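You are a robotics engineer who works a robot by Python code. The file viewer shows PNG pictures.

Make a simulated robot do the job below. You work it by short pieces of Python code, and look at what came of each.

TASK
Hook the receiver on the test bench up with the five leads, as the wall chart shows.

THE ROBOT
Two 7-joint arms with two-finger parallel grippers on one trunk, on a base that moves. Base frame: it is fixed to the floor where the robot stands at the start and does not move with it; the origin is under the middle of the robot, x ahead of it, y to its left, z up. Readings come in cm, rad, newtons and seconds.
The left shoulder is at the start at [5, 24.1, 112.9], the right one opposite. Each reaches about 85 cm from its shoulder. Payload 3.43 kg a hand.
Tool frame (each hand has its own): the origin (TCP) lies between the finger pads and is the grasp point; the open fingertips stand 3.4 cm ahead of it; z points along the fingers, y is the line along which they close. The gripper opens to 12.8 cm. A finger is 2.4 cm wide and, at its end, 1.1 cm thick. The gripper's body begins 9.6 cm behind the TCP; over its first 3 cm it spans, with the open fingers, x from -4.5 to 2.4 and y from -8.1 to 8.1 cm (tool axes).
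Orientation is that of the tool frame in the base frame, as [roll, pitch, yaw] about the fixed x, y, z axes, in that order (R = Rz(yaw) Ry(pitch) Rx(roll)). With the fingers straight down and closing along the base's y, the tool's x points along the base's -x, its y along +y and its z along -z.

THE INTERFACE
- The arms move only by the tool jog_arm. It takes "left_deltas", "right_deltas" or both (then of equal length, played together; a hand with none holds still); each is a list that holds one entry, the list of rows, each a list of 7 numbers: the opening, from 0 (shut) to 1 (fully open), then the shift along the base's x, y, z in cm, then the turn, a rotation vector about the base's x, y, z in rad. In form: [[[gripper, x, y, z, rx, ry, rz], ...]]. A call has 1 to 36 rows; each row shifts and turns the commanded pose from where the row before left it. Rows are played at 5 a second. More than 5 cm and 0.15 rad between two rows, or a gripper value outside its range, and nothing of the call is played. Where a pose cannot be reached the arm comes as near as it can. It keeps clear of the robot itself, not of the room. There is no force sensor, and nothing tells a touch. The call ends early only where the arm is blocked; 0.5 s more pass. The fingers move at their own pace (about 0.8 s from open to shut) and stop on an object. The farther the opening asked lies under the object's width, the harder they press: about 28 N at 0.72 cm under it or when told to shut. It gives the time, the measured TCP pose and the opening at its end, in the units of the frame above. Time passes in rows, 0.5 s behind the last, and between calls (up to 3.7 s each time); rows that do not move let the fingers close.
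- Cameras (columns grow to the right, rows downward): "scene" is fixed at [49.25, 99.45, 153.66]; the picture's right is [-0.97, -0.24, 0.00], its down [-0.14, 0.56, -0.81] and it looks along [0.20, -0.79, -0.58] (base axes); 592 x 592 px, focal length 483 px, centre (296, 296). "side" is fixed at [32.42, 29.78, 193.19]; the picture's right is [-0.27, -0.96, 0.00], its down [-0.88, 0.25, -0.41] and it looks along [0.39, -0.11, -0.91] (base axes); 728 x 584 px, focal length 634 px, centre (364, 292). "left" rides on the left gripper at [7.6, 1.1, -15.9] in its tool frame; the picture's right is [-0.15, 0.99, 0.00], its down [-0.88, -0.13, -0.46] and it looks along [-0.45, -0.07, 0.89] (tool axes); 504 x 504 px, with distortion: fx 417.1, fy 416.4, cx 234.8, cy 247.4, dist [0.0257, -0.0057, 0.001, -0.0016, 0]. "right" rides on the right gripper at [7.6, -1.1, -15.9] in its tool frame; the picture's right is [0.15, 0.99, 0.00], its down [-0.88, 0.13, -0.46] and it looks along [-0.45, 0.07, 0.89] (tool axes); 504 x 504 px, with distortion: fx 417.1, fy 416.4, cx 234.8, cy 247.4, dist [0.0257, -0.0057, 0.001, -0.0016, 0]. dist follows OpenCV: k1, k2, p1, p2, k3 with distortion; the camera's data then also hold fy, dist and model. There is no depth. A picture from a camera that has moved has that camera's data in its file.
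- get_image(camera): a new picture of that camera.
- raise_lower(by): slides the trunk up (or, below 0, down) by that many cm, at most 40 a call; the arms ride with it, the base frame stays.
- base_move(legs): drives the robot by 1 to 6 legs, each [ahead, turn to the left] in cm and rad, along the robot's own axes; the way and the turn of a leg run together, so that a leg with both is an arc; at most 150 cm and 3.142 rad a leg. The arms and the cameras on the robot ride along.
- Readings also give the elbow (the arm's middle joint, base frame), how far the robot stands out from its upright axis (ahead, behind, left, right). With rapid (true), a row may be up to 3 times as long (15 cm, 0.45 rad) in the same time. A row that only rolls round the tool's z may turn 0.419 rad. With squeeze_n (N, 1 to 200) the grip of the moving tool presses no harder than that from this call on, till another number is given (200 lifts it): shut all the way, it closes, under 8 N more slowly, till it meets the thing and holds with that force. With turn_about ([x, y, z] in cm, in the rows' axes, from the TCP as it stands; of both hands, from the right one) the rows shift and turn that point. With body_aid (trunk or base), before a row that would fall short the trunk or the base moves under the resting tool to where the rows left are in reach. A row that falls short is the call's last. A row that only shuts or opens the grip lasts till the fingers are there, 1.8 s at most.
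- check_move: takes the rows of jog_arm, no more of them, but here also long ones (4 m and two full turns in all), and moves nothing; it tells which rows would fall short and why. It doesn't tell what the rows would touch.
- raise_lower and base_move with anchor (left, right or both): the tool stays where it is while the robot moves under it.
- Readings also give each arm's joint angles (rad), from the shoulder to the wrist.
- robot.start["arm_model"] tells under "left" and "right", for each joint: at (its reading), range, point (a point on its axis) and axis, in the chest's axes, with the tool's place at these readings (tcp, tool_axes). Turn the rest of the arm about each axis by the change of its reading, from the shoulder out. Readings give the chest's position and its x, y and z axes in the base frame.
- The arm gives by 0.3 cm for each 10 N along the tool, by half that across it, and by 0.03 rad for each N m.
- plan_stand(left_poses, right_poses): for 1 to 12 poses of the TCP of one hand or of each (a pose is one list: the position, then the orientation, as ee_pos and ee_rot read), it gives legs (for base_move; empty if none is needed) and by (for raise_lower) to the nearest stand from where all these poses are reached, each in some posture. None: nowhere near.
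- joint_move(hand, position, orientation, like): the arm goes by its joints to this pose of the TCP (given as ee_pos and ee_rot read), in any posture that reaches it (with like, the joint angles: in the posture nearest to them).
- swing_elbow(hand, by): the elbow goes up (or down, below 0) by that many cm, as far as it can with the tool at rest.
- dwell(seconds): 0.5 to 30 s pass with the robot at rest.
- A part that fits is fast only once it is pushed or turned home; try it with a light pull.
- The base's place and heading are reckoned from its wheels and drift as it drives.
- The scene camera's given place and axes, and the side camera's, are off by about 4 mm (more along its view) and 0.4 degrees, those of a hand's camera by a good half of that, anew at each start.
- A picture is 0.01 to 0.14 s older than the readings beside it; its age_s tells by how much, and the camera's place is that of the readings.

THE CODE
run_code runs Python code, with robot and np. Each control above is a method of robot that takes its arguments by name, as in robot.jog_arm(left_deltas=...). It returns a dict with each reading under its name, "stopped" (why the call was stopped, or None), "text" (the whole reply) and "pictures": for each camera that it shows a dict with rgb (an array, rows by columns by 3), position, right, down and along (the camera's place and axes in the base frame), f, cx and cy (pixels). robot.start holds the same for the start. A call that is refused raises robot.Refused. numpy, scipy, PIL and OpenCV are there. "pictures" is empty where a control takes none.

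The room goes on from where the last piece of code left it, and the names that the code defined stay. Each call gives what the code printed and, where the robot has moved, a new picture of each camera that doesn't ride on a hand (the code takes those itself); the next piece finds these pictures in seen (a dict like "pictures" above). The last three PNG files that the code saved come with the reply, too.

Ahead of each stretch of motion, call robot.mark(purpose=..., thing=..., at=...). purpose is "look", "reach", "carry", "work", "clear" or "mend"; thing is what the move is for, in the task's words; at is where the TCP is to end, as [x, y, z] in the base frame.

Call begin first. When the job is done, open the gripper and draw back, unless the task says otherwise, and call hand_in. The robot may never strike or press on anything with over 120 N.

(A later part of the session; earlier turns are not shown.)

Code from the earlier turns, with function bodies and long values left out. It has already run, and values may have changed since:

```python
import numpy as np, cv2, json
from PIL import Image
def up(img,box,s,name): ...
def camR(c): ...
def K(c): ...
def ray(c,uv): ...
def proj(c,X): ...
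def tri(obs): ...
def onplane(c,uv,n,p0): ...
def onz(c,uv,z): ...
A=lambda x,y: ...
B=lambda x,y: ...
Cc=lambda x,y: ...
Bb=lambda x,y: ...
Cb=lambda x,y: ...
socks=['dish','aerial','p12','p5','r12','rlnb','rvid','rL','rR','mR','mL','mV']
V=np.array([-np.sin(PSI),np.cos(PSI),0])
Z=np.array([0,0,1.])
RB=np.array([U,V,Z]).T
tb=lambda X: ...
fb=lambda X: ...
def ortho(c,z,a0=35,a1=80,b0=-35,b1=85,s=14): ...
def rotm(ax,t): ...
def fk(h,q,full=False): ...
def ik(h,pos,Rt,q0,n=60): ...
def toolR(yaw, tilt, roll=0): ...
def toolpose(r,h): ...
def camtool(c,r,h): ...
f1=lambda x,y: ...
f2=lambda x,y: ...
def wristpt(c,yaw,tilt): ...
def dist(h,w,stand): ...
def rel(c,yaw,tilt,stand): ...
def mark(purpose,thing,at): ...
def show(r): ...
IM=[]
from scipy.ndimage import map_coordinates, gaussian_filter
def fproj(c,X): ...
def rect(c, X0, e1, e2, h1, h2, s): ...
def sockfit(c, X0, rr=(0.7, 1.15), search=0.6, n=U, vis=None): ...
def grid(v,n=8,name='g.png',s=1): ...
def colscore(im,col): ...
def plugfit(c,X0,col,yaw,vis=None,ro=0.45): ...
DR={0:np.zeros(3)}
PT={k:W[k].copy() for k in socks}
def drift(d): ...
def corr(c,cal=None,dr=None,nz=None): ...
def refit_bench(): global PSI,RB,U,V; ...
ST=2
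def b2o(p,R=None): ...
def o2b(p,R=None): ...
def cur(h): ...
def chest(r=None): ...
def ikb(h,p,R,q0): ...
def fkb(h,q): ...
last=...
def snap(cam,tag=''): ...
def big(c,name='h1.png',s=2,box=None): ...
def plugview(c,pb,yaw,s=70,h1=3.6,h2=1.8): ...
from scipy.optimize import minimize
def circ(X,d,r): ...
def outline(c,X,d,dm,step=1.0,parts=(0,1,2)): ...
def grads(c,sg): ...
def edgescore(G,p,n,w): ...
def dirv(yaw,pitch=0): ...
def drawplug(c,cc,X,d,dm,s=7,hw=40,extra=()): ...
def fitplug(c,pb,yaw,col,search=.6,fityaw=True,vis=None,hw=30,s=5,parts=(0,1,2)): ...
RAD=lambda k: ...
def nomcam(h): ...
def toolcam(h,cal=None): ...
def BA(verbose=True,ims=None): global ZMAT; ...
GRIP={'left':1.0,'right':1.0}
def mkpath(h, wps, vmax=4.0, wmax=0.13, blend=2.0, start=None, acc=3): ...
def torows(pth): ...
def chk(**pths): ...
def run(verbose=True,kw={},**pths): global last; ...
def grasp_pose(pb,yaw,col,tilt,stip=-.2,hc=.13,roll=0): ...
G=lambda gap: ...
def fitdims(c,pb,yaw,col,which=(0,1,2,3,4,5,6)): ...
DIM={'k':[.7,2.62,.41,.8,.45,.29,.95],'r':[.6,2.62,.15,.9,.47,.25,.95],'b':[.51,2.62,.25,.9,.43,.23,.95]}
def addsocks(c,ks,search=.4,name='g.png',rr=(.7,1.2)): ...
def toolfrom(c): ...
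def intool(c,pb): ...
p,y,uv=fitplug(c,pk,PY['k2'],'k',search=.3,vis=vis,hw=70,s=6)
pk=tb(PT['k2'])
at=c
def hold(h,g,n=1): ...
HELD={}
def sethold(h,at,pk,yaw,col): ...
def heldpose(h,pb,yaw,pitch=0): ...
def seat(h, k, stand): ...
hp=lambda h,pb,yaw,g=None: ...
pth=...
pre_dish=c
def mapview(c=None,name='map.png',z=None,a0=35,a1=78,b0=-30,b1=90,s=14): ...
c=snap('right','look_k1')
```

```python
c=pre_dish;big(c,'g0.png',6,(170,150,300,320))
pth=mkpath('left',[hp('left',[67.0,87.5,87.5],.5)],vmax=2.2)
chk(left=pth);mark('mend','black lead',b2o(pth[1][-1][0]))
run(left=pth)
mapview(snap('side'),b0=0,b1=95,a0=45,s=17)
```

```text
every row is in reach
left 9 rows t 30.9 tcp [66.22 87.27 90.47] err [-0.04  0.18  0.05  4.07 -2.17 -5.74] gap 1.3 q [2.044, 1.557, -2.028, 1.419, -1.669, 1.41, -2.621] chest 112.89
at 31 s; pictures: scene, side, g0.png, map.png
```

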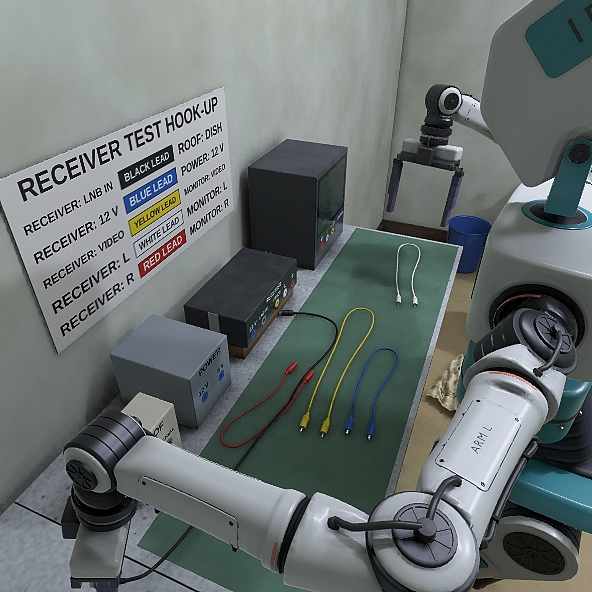

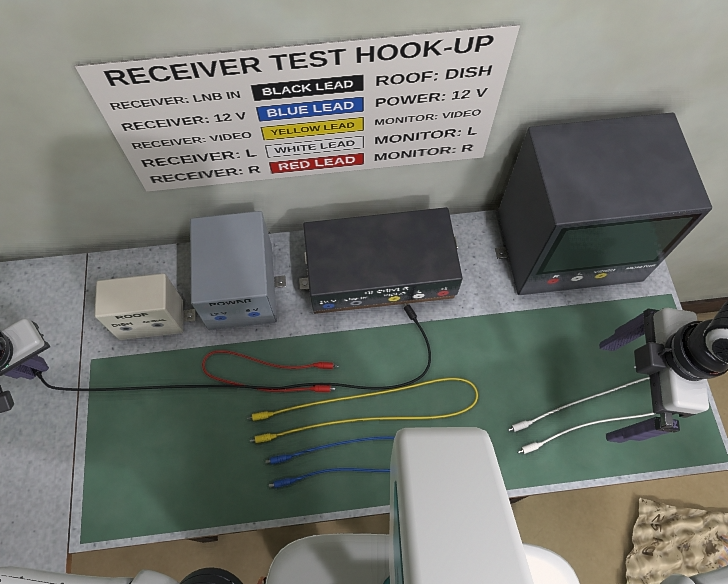

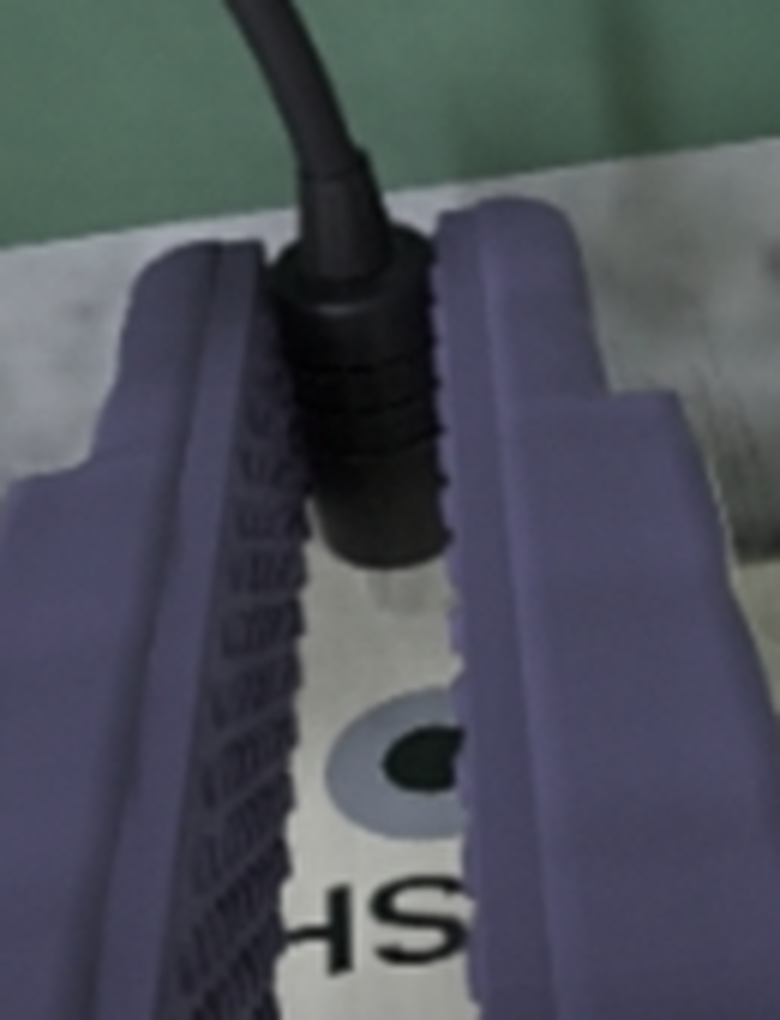

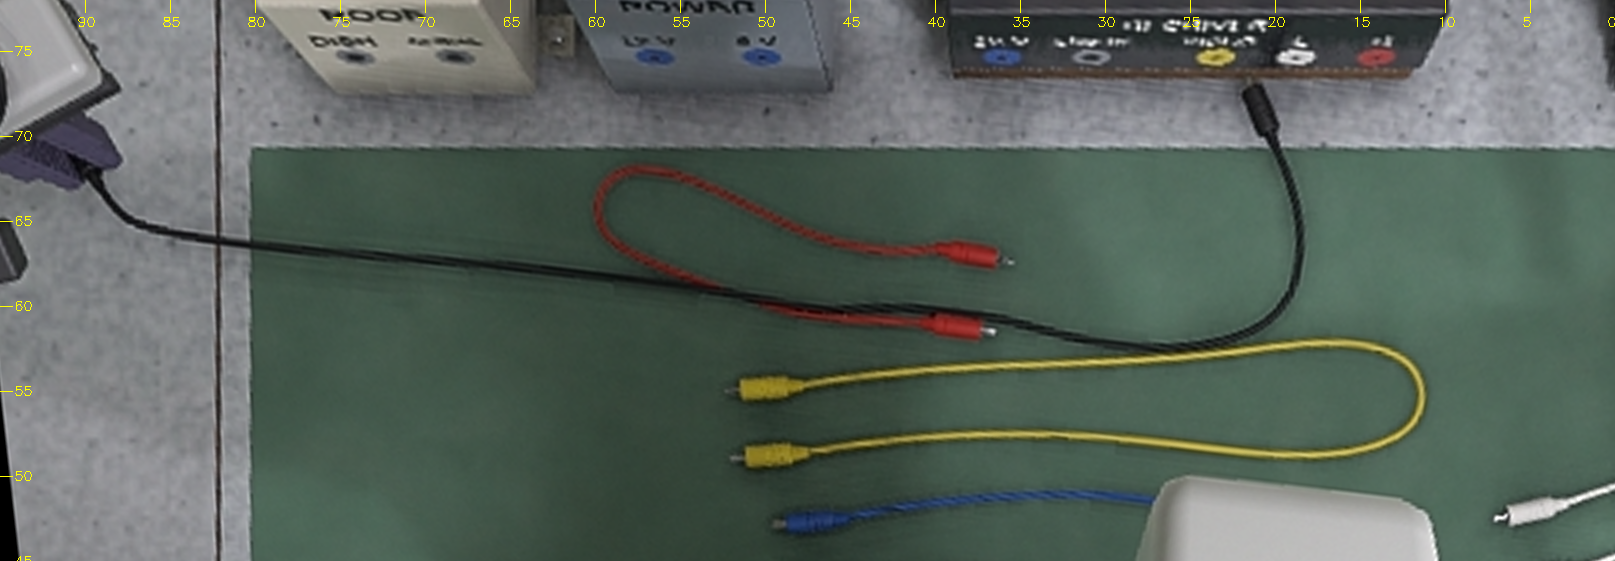

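```python
pth=mkpath('left',[hp('left',[67.0,93.5,87.5],.55)],vmax=2.0)
mark('mend','black lead',b2o(pth[1][-1][0]))
run(left=pth)
mapview(snap('side'),b0=0,b1=95,a0=45,s=17)
```

```text
left 5 rows t 32.4 tcp [66.33 93.05 90.47] err [ 0.05 -0.    0.05 -7.05  2.89 -1.15] gap 1.3 q [1.998, 1.513, -2.012, 1.175, -1.609, 1.386, -2.77] chest 112.89
at 33 s; pictures: scene, side, map.png
```

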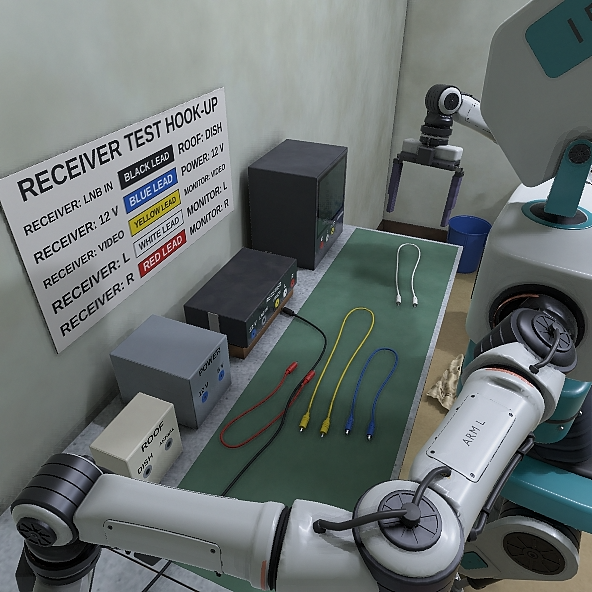

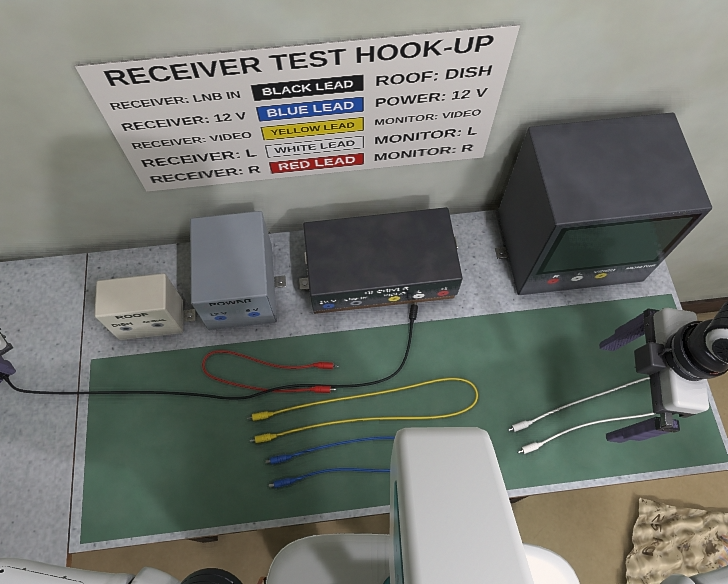

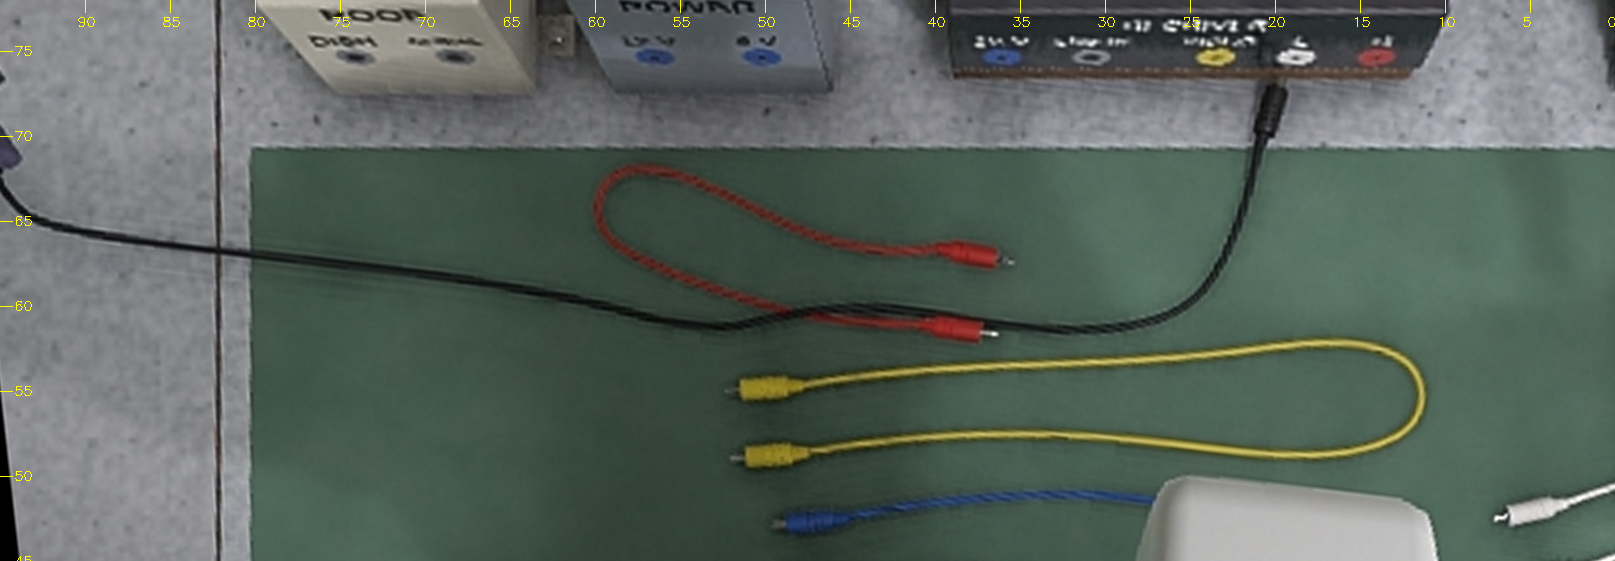

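```python
c=pre_dish
# measure the two roof sockets in the earlier close picture
def ringfit(c,X0,radii,mask=None,search=.4,vis=None,s=40):
    # fit concentric circles on the face plane, using only unmasked parts
    cc=corr(c,nz=c.get('nz'));an=np.linspace(0,2*np.pi,90,endpoint=False)
    def pts(x):
        X=X0+V*x[0]+Z*x[1];P_=[];N_=[]
        for r_ in radii:
            p=fproj(cc,X+r_*(np.cos(an)[:,None]*V+np.sin(an)[:,None]*Z));t=np.roll(p,-1,0)-np.roll(p,1,0);t/=np.linalg.norm(t,axis=1)[:,None]
            P_.append(p);N_.append(np.stack([t[:,1],-t[:,0]],1))
        return np.vstack(P_),np.vstack(N_)
    def wts(p):
        w=np.ones(len(p)) if mask is None else map_coordinates(mask,[p[:,1],p[:,0]],order=1)
        return w*(p>2).all(1)*(p<501).all(1)+1e-6
    def f(x,sg,w=None):
        p,n=pts(x);return -edgescore(grads(c,sg),p,n,wts(p) if w is None else w)
    gs=np.arange(-search,search+.01,.08);x=min(((a,b) for a in gs for b in gs),key=lambda x:f(x,1.0))
    for sg in(1.0,.6): x=minimize(f,x,args=(sg,wts(pts(x)[0])),method='Nelder-Mead',options={'initial_simplex':np.array(x)+[[0,0],[.04,0],[0,.04]],'xatol':.002,'fatol':1e-4}).x
    X=X0+V*x[0]+Z*x[1];uv=fproj(cc,X)
    if vis is not None:
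        hw=32;k=7;u=np.round(uv).astype(int);pad=np.pad(c['rgb'],((hw,hw),(hw,hw),(0,0)));im=cv2.resize(pad[u[1]:u[1]+2*hw,u[0]:u[0]+2*hw],None,fx=k,fy=k,interpolation=cv2.INTER_CUBIC)
        p,_=pts(x)
        for q,w in list(zip(p,wts(p)))[::2]:
            if w>.5: cv2.circle(im,tuple(np.round((q-u+hw+.5)*k-.5).astype(int)),1,(255,0,255),-1)
        vis.append(im)
    return uv,x
def fingermask(c,gap,plug=None):
    ct=toolcam(c['cam']);m=np.ones((504,504),np.float32)
    for sg in(-1,1):
        for z0,z1,th in((3.45,-1,1.0),(-.8,-9,1.5)):
            X=np.array([(x,sg*(gap/2-.08+t),z) for x in(-1.25,1.25) for t in(0,th+.1) for z in(z0,z1)]);uv=fproj(ct,X)
            cv2.fillConvexPoly(m,cv2.convexHull(np.round(uv).astype(np.int32)),0)
    y0,y1=(366,307) if c['cam']=='left' else (327,384)
    cv2.fillConvexPoly(m,np.array([[0,y0-2],[504,y1-2],[504,504],[0,504]]),0)
    if plug is not None:
        p,n,w=outline(ct,plug['pc'],plug['d'],DIM[plug['col']]);cv2.fillConvexPoly(m,cv2.convexHull(np.round(p).astype(np.int32)),0)
    return cv2.erode(m,np.ones((3,3),np.uint8))
RING={k:(1.1,.2) for k in socks};RING.update(dish=(1.05,.48),aerial=(1.05,.48),rlnb=(1.05,.48),p12=(1.05,.3),p5=(1.05,.3),r12=(1.05,.3))
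vis=[];m=fingermask(c,1.3,HELD['left'])
for k in('dish','aerial'):
    uv,x=ringfit(c,PT[k],RING[k],m,vis=vis);print(k,uv,x);c['obs'][k]=uv
grid(vis,2,'g.png',1.5)
BA(1);print(tb(PT['dish']))
pth=mkpath('left',[hp('left',[65.5,84,96],.3),hp('left',[66.5,74,91],.05),hp('left',seat('left','dish',1.0),0)],vmax=3)
mark('carry','black lead',b2o(pth[1][-1][0]))
run(left=pth)
mapview(snap('side'),b0=0,b1=95,a0=40,s=17)
c=snap('left','pre_dish2');big(c,'h1.png',6,(170,150,300,320))
```

```text
dish [242.16 276.14] [0.01 0.13]
aerial [144.7  288.69] [0.02 0.13]
left pre_dish 2 rms 0.07 worst aerial 0.1 nz [-0.02  0.   -0.02  0.07  0.08 -0.03]
left [ 0.2   0.09 -0.65] [-0.38  0.85  2.46] sd [0.04 0.04 0.12] [1.39 1.3  1.28]
right [ 0.17 -0.13 -0.32] [ 2.72 -3.06  1.32] sd [0.04 0.05 0.12] [1.53 1.5  1.28]
{0: array([0., 0., 0.]), 1: array([-0.37,  0.47,  7.99]), 2: array([-0.4 ,  0.27,  5.76])} -0.1534 FP [1.16 0.07 3.39] ZMAT 81.92 zsock 87.38 zsd 0.09
[72.48 72.34 87.38]
left 12 rows t 35.5 tcp [68.53 72.35 90.1 ] err [ 0.02  0.01 -0.2   2.55 -1.84 10.07] gap 1.3 q [1.948, 1.424, -1.993, 1.691, -1.611, 1.335, -2.707] chest 113.08
at 36 s; pictures: scene, side, g.png, map.png, h1.png
```

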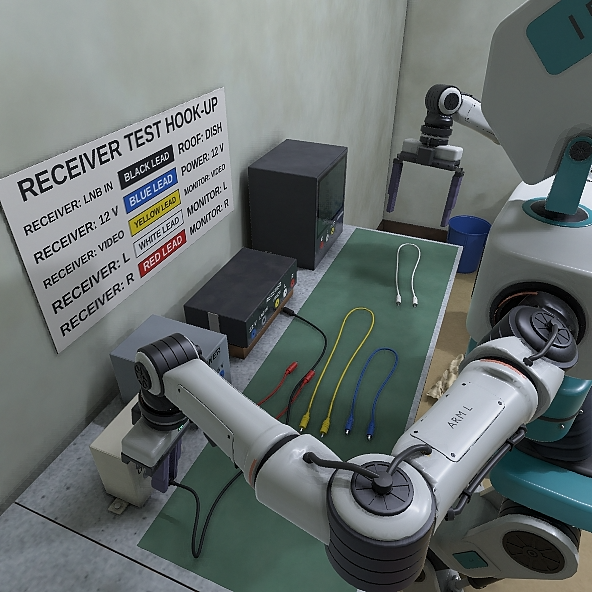

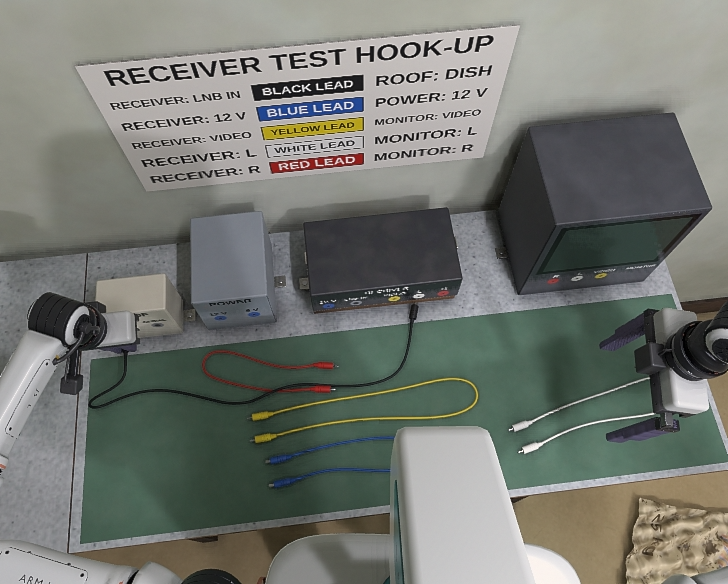

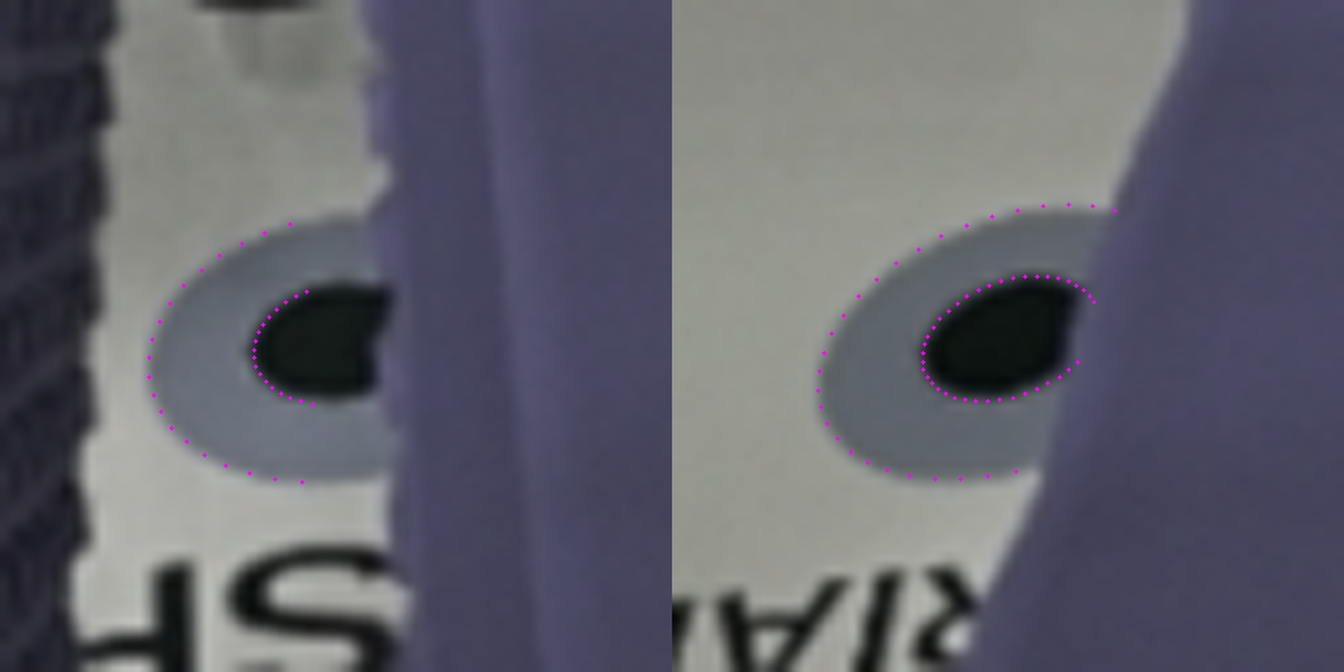

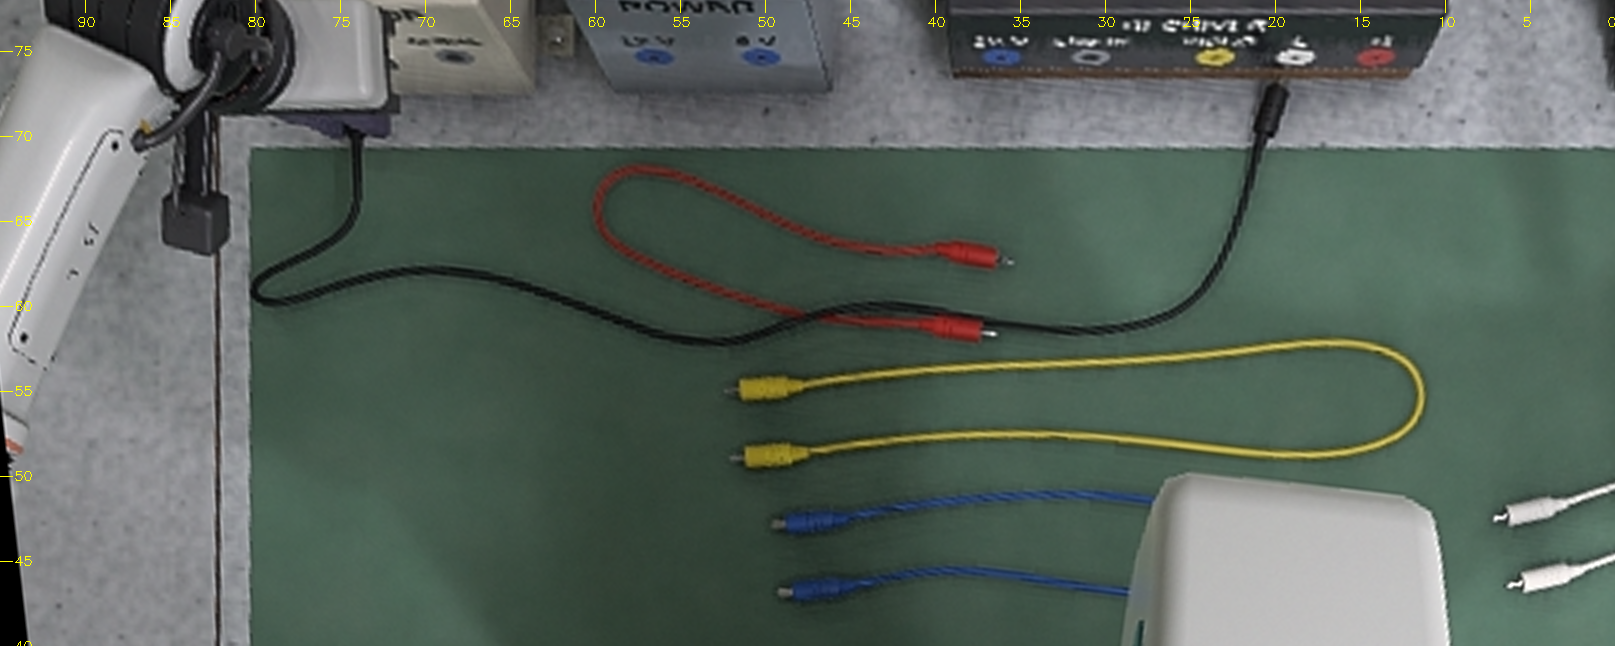

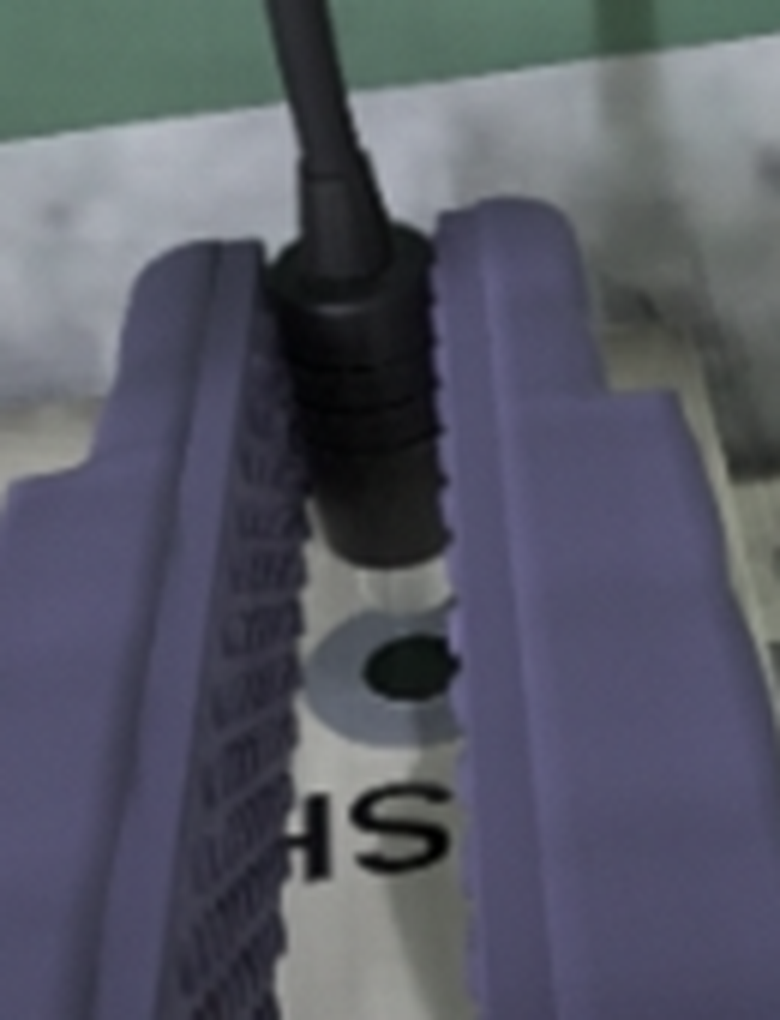

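```python
RING={k:(1.05,.2) for k in socks};RING.update(dish=(1.0,.45),aerial=(1.0,.45),rlnb=(1.0,.45),p12=(1.0,.28),p5=(1.0,.28),r12=(1.0,.28))
def fingermask(c,gap,plug=None):
    ct=toolcam(c['cam']);m=np.ones((504,504),np.float32)
    for sg in(-1,1):
        for z0,z1,th in((3.45,-1,1.05),(-.7,-9,1.55)):
            X=np.array([(x,sg*(gap/2+t),z) for x in(-1.2,1.2) for t in(0,th+.05) for z in(z0,z1)]);uv=fproj(ct,X)
            cv2.fillConvexPoly(m,cv2.convexHull(np.round(uv*8).astype(np.int32)),0,8,3)
    y0,y1=(366,307) if c['cam']=='left' else (327,384)
    cv2.fillConvexPoly(m,np.array([[0,y0-2],[504,y1-2],[504,504],[0,504]]),0)
    if plug is not None:
        for part in(0,1):
            p,n,w=outline(ct,plug['pc'],plug['d'],DIM[plug['col']],parts=(part,));cv2.fillConvexPoly(m,cv2.convexHull(np.round(p*8).astype(np.int32)),0,8,3)
    return cv2.erode(m,np.ones((3,3),np.uint8))
def fitheld(c,h,gap,vis=None,update=True,pitch=False):
    Hh=HELD[h];ct=toolcam(h);dm=DIM[Hh['col']];m=fingermask(c,gap);ey=np.array([0,1.,0]);up_=np.cross(Hh['d'],ey)
    def mod(x):
        d=Hh['d']+ey*x[2]*.4;d=d/np.linalg.norm(d);return Hh['pc']+Hh['d']*x[0]+ey*x[1],d
    def ol(x):
        # tool frame: rotate so that circ() works with any axis
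        pc,d=mod(x);p,n,w=outline(ct,pc,d,dm,step=.7);return p,n,w*map_coordinates(m,[p[:,1],p[:,0]],order=1)+1e-9
    f=lambda x,sg:-edgescore(grads(c,sg),*ol(x))+3*x[2]**2
    gs=np.arange(-.24,.25,.06);x=min(((a,b,0) for a in gs for b in gs[2:-2]),key=lambda x:f(x,.9))
    x=minimize(f,x,args=(.6,),method='Nelder-Mead',options={'initial_simplex':np.array(x)+np.vstack([np.zeros(3),np.eye(3)*.03]),'xatol':.002,'fatol':1e-4}).x
    pc,d=mod(x);print('held shift',x,'pc',pc,'d',np.round(d,3))
    if vis is not None:
        hw=45;k=8;u=np.round(fproj(ct,pc)).astype(int);im=cv2.resize(c['rgb'][u[1]-hw:u[1]+hw,u[0]-hw:u[0]+hw],None,fx=k,fy=k,interpolation=cv2.INTER_CUBIC)
        p,n,w=ol(x)
        for q in p[w>.3][::2]: cv2.circle(im,tuple(np.round((q-u+hw+.5)*k-.5).astype(int)),1,(255,0,255),-1)
        vis.append(im)
    if update: Hh['pc']=pc;Hh['d']=d
def pinerr(c,h,k):
    Hh=HELD[h];dm=DIM[Hh['col']];p,R=toolfrom(c);tip=p+R@(Hh['pc']+Hh['d']*(dm[1]/2+dm[3]));d=R@Hh['d']
    print('pin tip minus socket',tip-tb(PT[k]),'axis yaw,pitch',np.round([np.arctan2(d[1],d[0]),np.arcsin(d[2])],3));return tip-tb(PT[k])
pd2=c;vis=[]
for cc_ in(pre_dish,pd2):
    m=fingermask(cc_,1.3,HELD['left'])
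    for k in('dish','aerial'):
        uv,x=ringfit(cc_,PT[k],RING[k],m,vis=vis);print(k,uv,x);cc_['obs'][k]=uv
grid(vis,4,'g.png',1)
BA(2)
gi=HELD['left']['img'];sethold('left',at,tb(PT['k2']),1.30,'k');vis=[]
fitheld(gi,'left',1.3,vis);fitheld(pd2,'left',1.3,vis,update=False);grid(vis,2,'g0.png')
pinerr(pd2,'left','dish');print(toolfrom(pd2)[0],cur('left')[0])
```

```text
dish [241.3 276.2] [-0.05 -0.  ]
aerial [144.17 288.74] [-0.03 -0.  ]
dish [238.24 260.95] [ 0.09 -0.18]
aerial [137.87 273.65] [ 0.07 -0.18]
left pre_dish 2 rms 0.17 worst dish 0.3 nz [-0.04  0.08 -0.05  0.23  0.18  0.05]
left pre_dish2 2 rms 0.15 worst dish 0.2 nz [ 0.04 -0.08  0.05 -0.22 -0.16 -0.05]
left [ 0.18  0.09 -0.63] [-0.04  1.14  1.88] sd [0.04 0.04 0.11] [1.37 1.3  1.24]
right [ 0.19 -0.13 -0.3 ] [ 3.   -3.44  0.78] sd [0.04 0.05 0.12] [1.53 1.5  1.24]
{0: array([0., 0., 0.]), 1: array([-0.38,  0.48,  7.76]), 2: array([-0.4 ,  0.28,  5.33])} -0.1528 FP [1.16 0.06 3.4 ] ZMAT 81.89 zsock 87.35 zsd 0.09
held [-0.26  0.    3.04] [-0.98  0.    0.2 ] tilt 0.199
held shift [-0.05 -0.01 -0.02] pc [-0.21 -0.01  3.03] d [-0.98 -0.01  0.2 ]
held shift [0.05 0.05 0.07] pc [-0.25  0.04  3.04] d [-0.98  0.02  0.2 ]
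pin tip minus socket [-0.88  0.06 -0.1 ] axis yaw,pitch [0. 0.]
[68.7  72.36 90.17] [68.59 72.31 90.1 ]
at 36 s; pictures: g.png, g0.png
```

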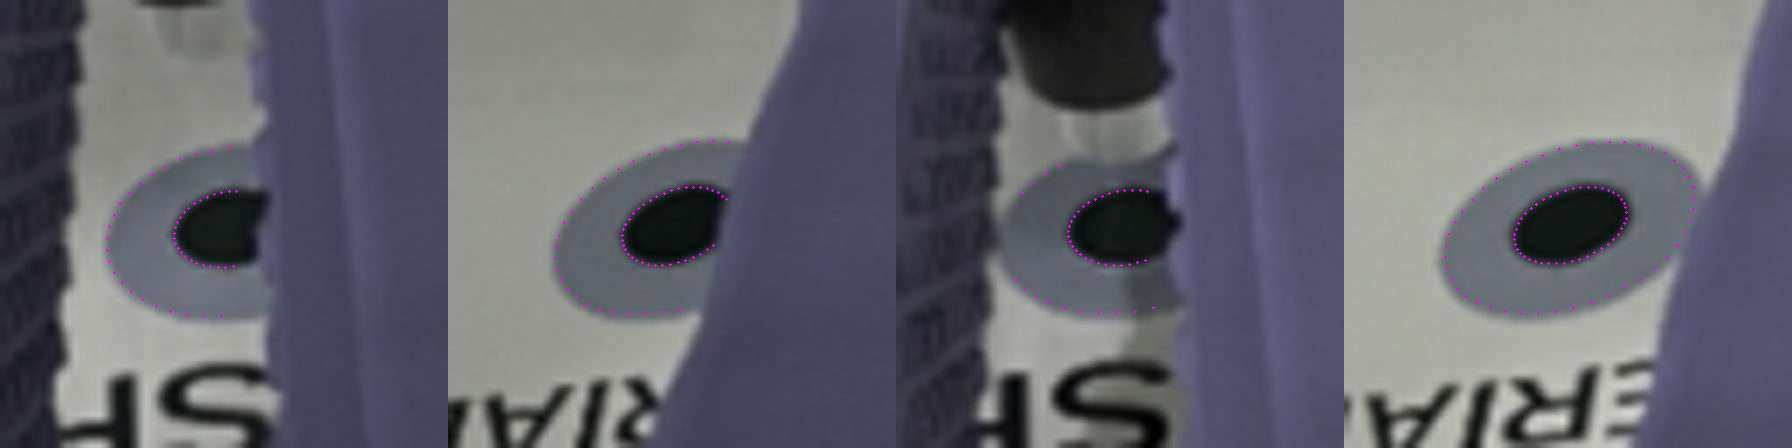

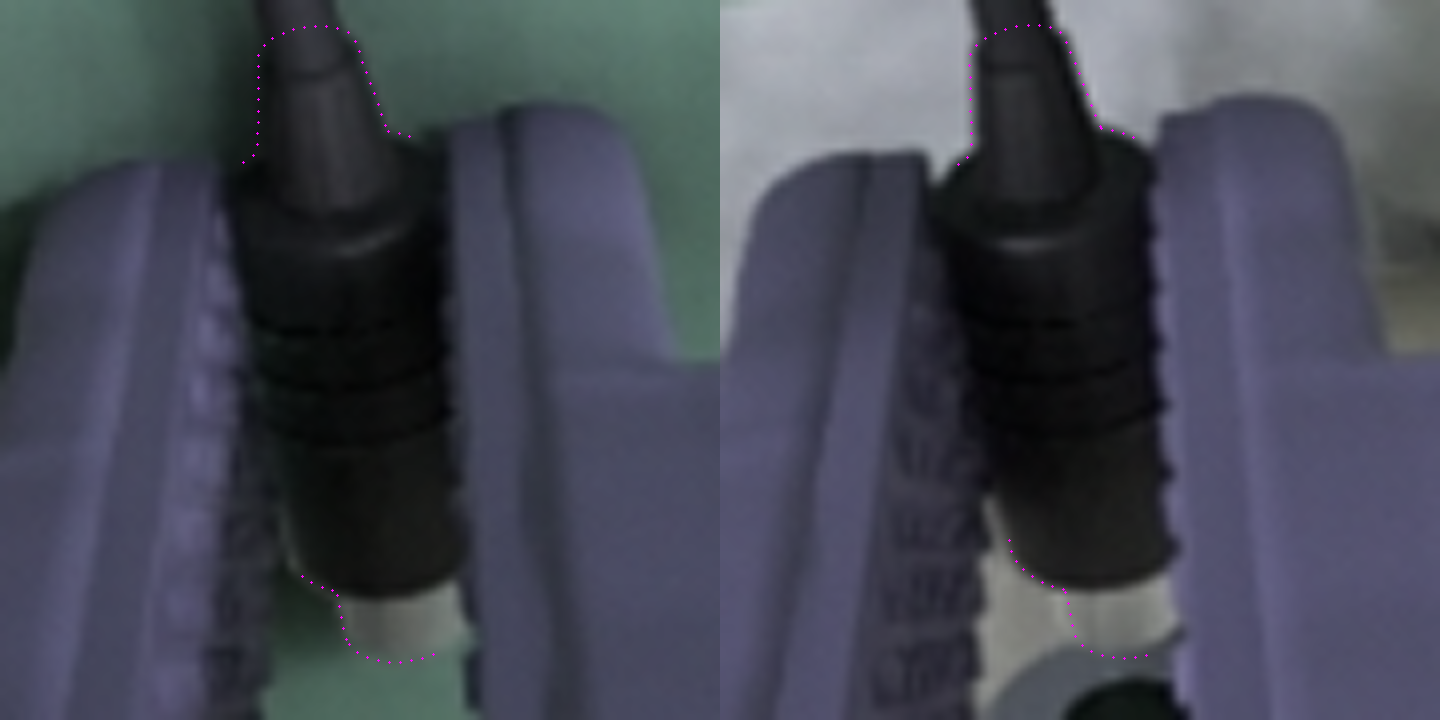

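```python
def rel(h,steps,g=None):
    # steps: list of bench-frame shifts (and optional turn), one per row
    Rd,_=drift(DR[ST]);M=Rd.T@RB;g=GRIP[h] if g is None else g;gs=g if isinstance(g,(list,tuple)) else [g]*len(steps)
    return [[float(gg)]+(M@np.array(s[:3],float)).tolist()+(M@np.array(s[3:] if len(s)>3 else [0,0,0],float)).tolist() for s,gg in zip(steps,gs)]
def look(h,k,tag,others=(),gap=None,ba=True,name='h1.png',held=True):
    c=snap(h,tag);gap=gap or last[h+'_finger_gap'];m=fingermask(c,gap,HELD[h] if held else None);vis=[]
    for j in others:
        uv,x=ringfit(c,PT[j],RING[j],m,vis=vis);c['obs'][j]=uv;print(j,'ring off',x)
    if vis: grid(vis,len(vis),'g.png',.8)
    if ba and c['obs']: BA(1)
    if held: pinerr(c,h,k)
    big(c,name,5,(120,150,350,330));return c
HELD['left']['pc'][1]=.02;HELD['left']['d'][1]=0
mark('work','black lead',b2o(heldpose('left',seat('left','dish',-.8),0)[0]))
run(left=rel('left',[(.35,-.06,.07),(.35,-.03,.03),(.25,0,0),(.2,0,0)]))
c=look('left','dish','in_dish1',['aerial'])
```

```text
left 4 rows t 36.6 tcp [69.54 72.32 90.32] err None gap 1.31 q [1.936, 1.388, -1.988, 1.648, -1.592, 1.332, -2.724] chest 113.34
aerial ring off [0.09 0.05]
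left in_dish1 1 rms 0.12 worst aerial 0.2 nz [-0.03 -0.03 -0.   -0.06  0.06 -0.13]
left [ 0.17  0.08 -0.64] [-0.16  1.4   1.98] sd [0.04 0.04 0.11] [1.36 1.28 1.22]
right [ 0.2  -0.14 -0.31] [ 2.97 -3.48  0.83] sd [0.04 0.05 0.12] [1.53 1.5  1.23]
{0: array([0., 0., 0.]), 1: array([-0.38,  0.49,  7.73]), 2: array([-0.4 ,  0.28,  5.34])} -0.1529 FP [1.16 0.06 3.4 ] ZMAT 81.87 zsock 87.33 zsd 0.09
pin tip minus socket [ 0.03 -0.   -0.01] axis yaw,pitch [ 0. -0.]
at 37 s; pictures: scene, side, g.png, h1.png
```

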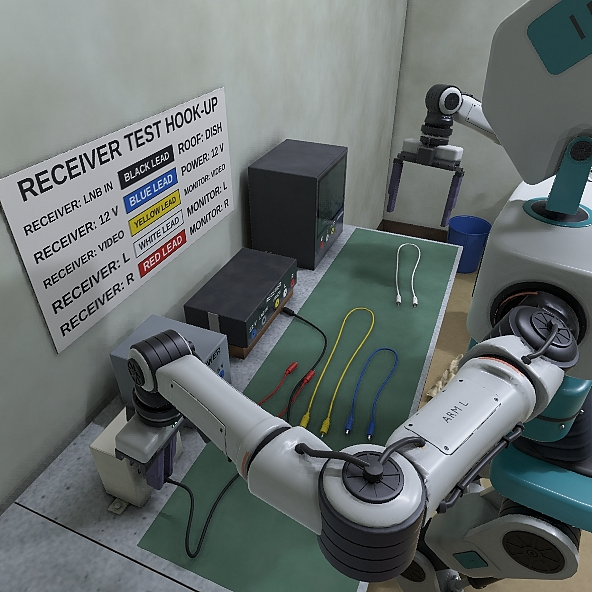

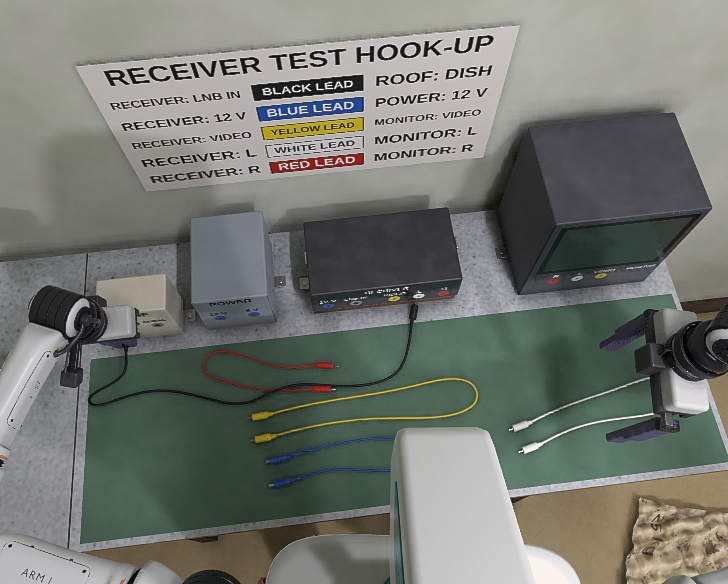

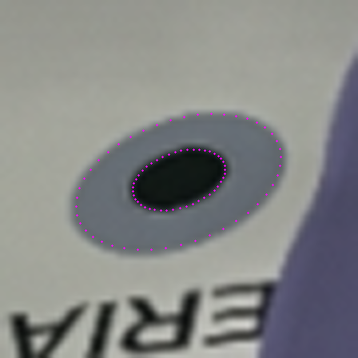

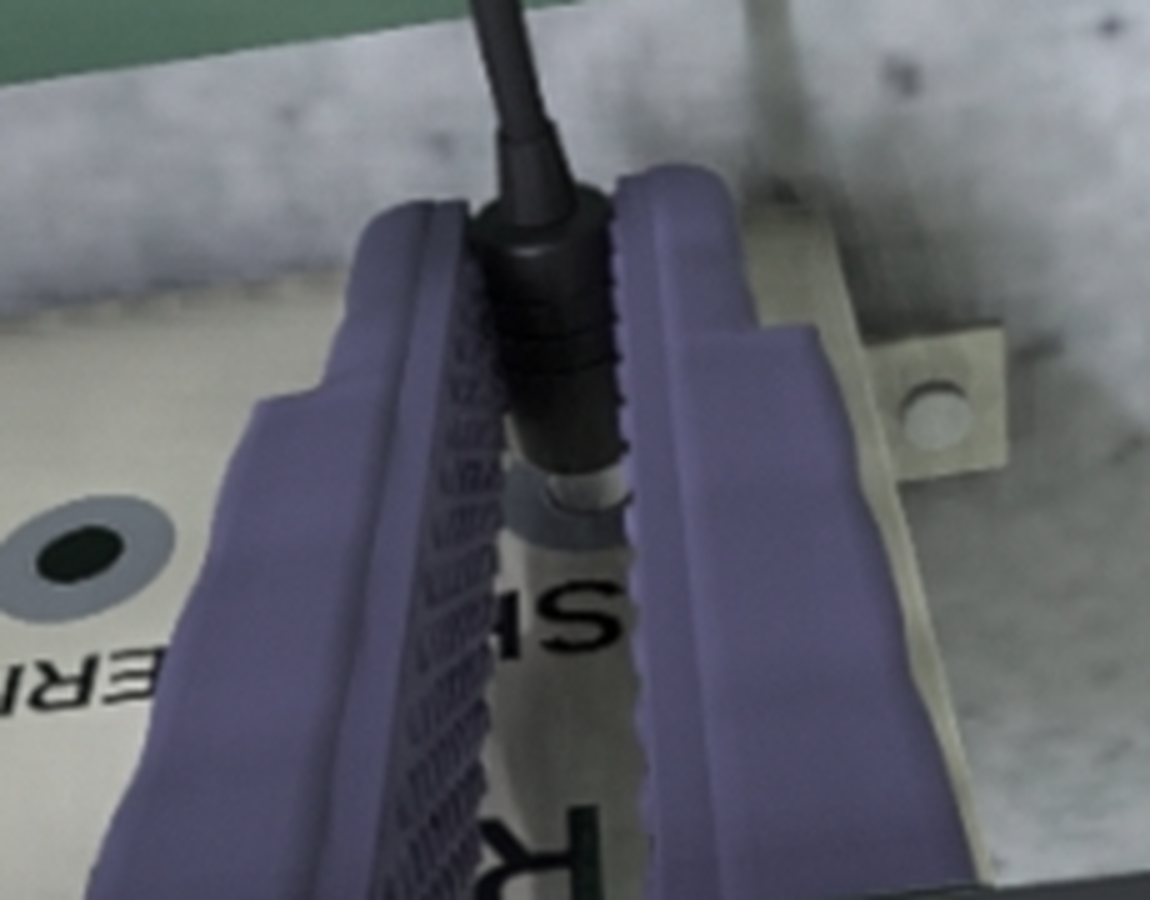

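```python
run(left=rel('left',[(.25,0,0)]*4+[(0,0,0)]))
c=look('left','dish','in_dish2',['aerial'])
```

```text
left 5 rows t 37.6 tcp [70.28 72.23 90.38] err None gap 1.3 q [1.927, 1.358, -1.986, 1.606, -1.574, 1.333, -2.742] chest 113.34
aerial ring off [-0.06 -0.13]
left in_dish2 1 rms 0.15 worst aerial 0.2 nz [ 0.05  0.01  0.03 -0.07 -0.11  0.16]
left [ 0.17  0.09 -0.63] [0.01 1.39 1.75] sd [0.03 0.04 0.11] [1.35 1.27 1.21]
right [ 0.21 -0.13 -0.3 ] [ 3.06 -3.65  0.64] sd [0.04 0.05 0.12] [1.52 1.5  1.22]
{0: array([0., 0., 0.]), 1: array([-0.38,  0.49,  7.68]), 2: array([-0.4 ,  0.28,  5.2 ])} -0.1527 FP [1.16 0.05 3.4 ] ZMAT 81.88 zsock 87.34 zsd 0.09
pin tip minus socket [0.68 0.02 0.02] axis yaw,pitch [ 0.   -0.01]
at 38 s; pictures: scene, side, g.png, h1.png
```

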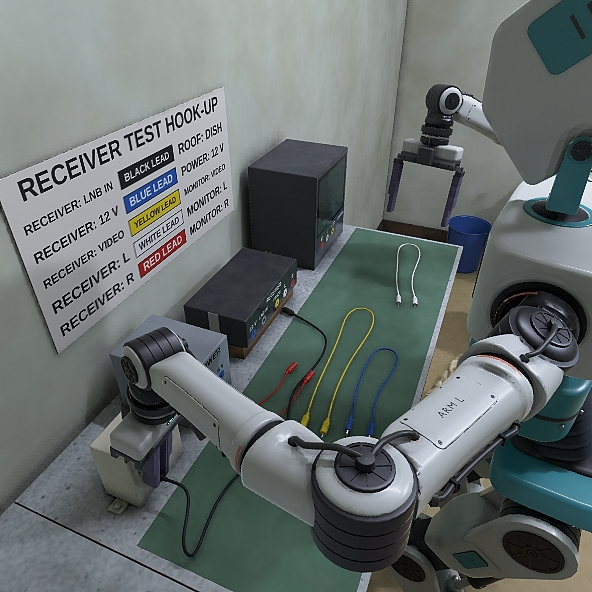

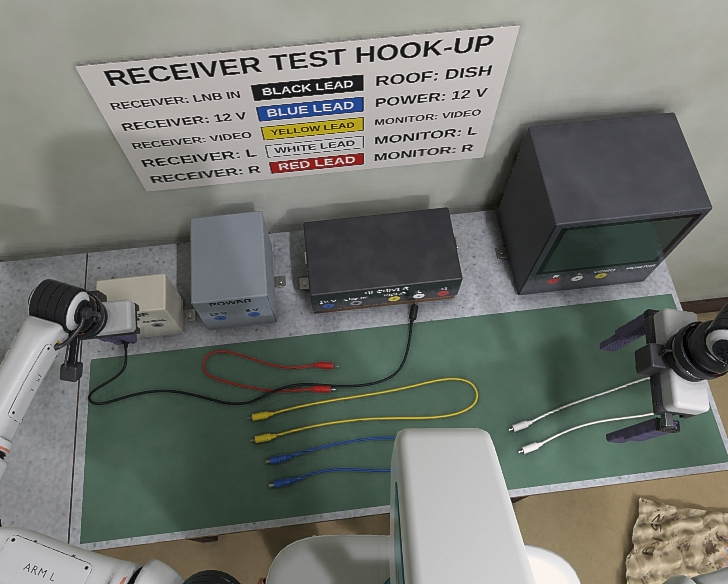

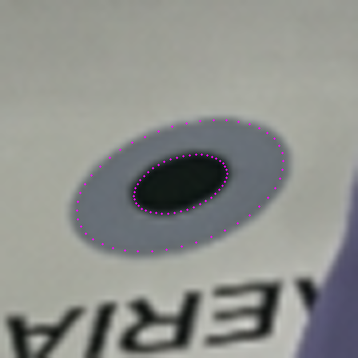

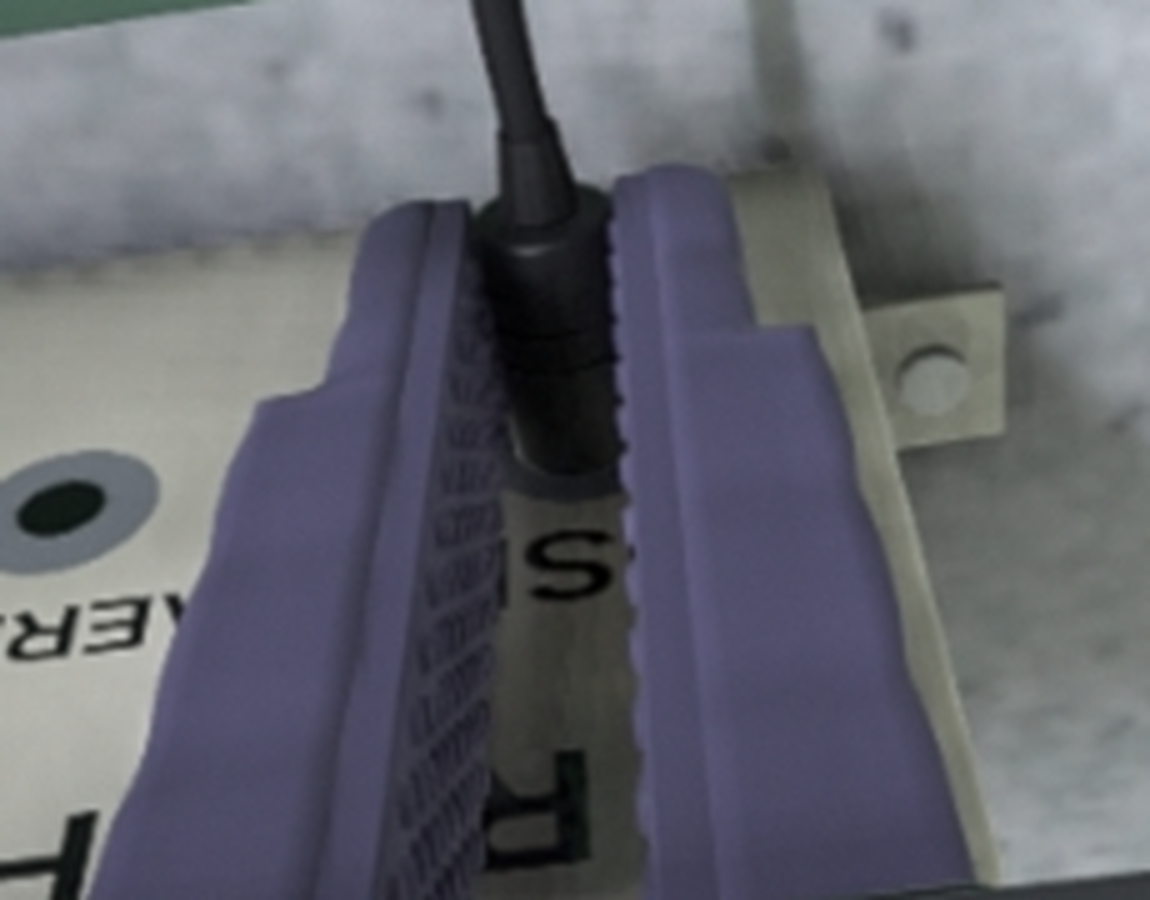

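```python
c2=c
run(left=rel('left',[(.2,0,0),(0,0,0)]))
c=look('left','dish','in_dish3',['aerial'],ba=False)
print(c2['obs'],c['obs'],[x['obs'] for x in IM[-4:-2]])
def shift(a,b,box):
    x0,y0,x1,y1=box;A_=cv2.cvtColor(a['rgb'],cv2.COLOR_RGB2GRAY).astype(np.float32);B_=cv2.cvtColor(b['rgb'],cv2.COLOR_RGB2GRAY).astype(np.float32)
    w=np.array([[1,0,x0],[0,1,y0]],np.float32);cc_,w=cv2.findTransformECC(A_[y0:y1,x0:x1],B_,w,cv2.MOTION_TRANSLATION,(3,100,1e-5),None,1);return w[:,2]-[x0,y0]
print('plug in hand',shift(pd2,c,(222,188,238,225)),'label',shift(c2,c,(222,250,243,275)))
```

```text
left 2 rows t 38.1 tcp [70.31 72.2  90.38] err None gap 1.3 q [1.923, 1.351, -1.984, 1.599, -1.573, 1.337, -2.74] chest 113.24
aerial ring off [-0.04  0.09]
pin tip minus socket [ 0.73 -0.05  0.04] axis yaw,pitch [ 0.   -0.02]
{'aerial': array([131.78, 251.35])} {'aerial': array([131.69, 251.24])} [{'dish': array([238.24, 260.95]), 'aerial': array([137.87, 273.65])}, {'aerial': array([135.5, 260.6])}]
plug in hand [-0.64 -1.32] label [ 0.   -0.21]
at 38 s; pictures: scene, side, g.png, h1.png
```

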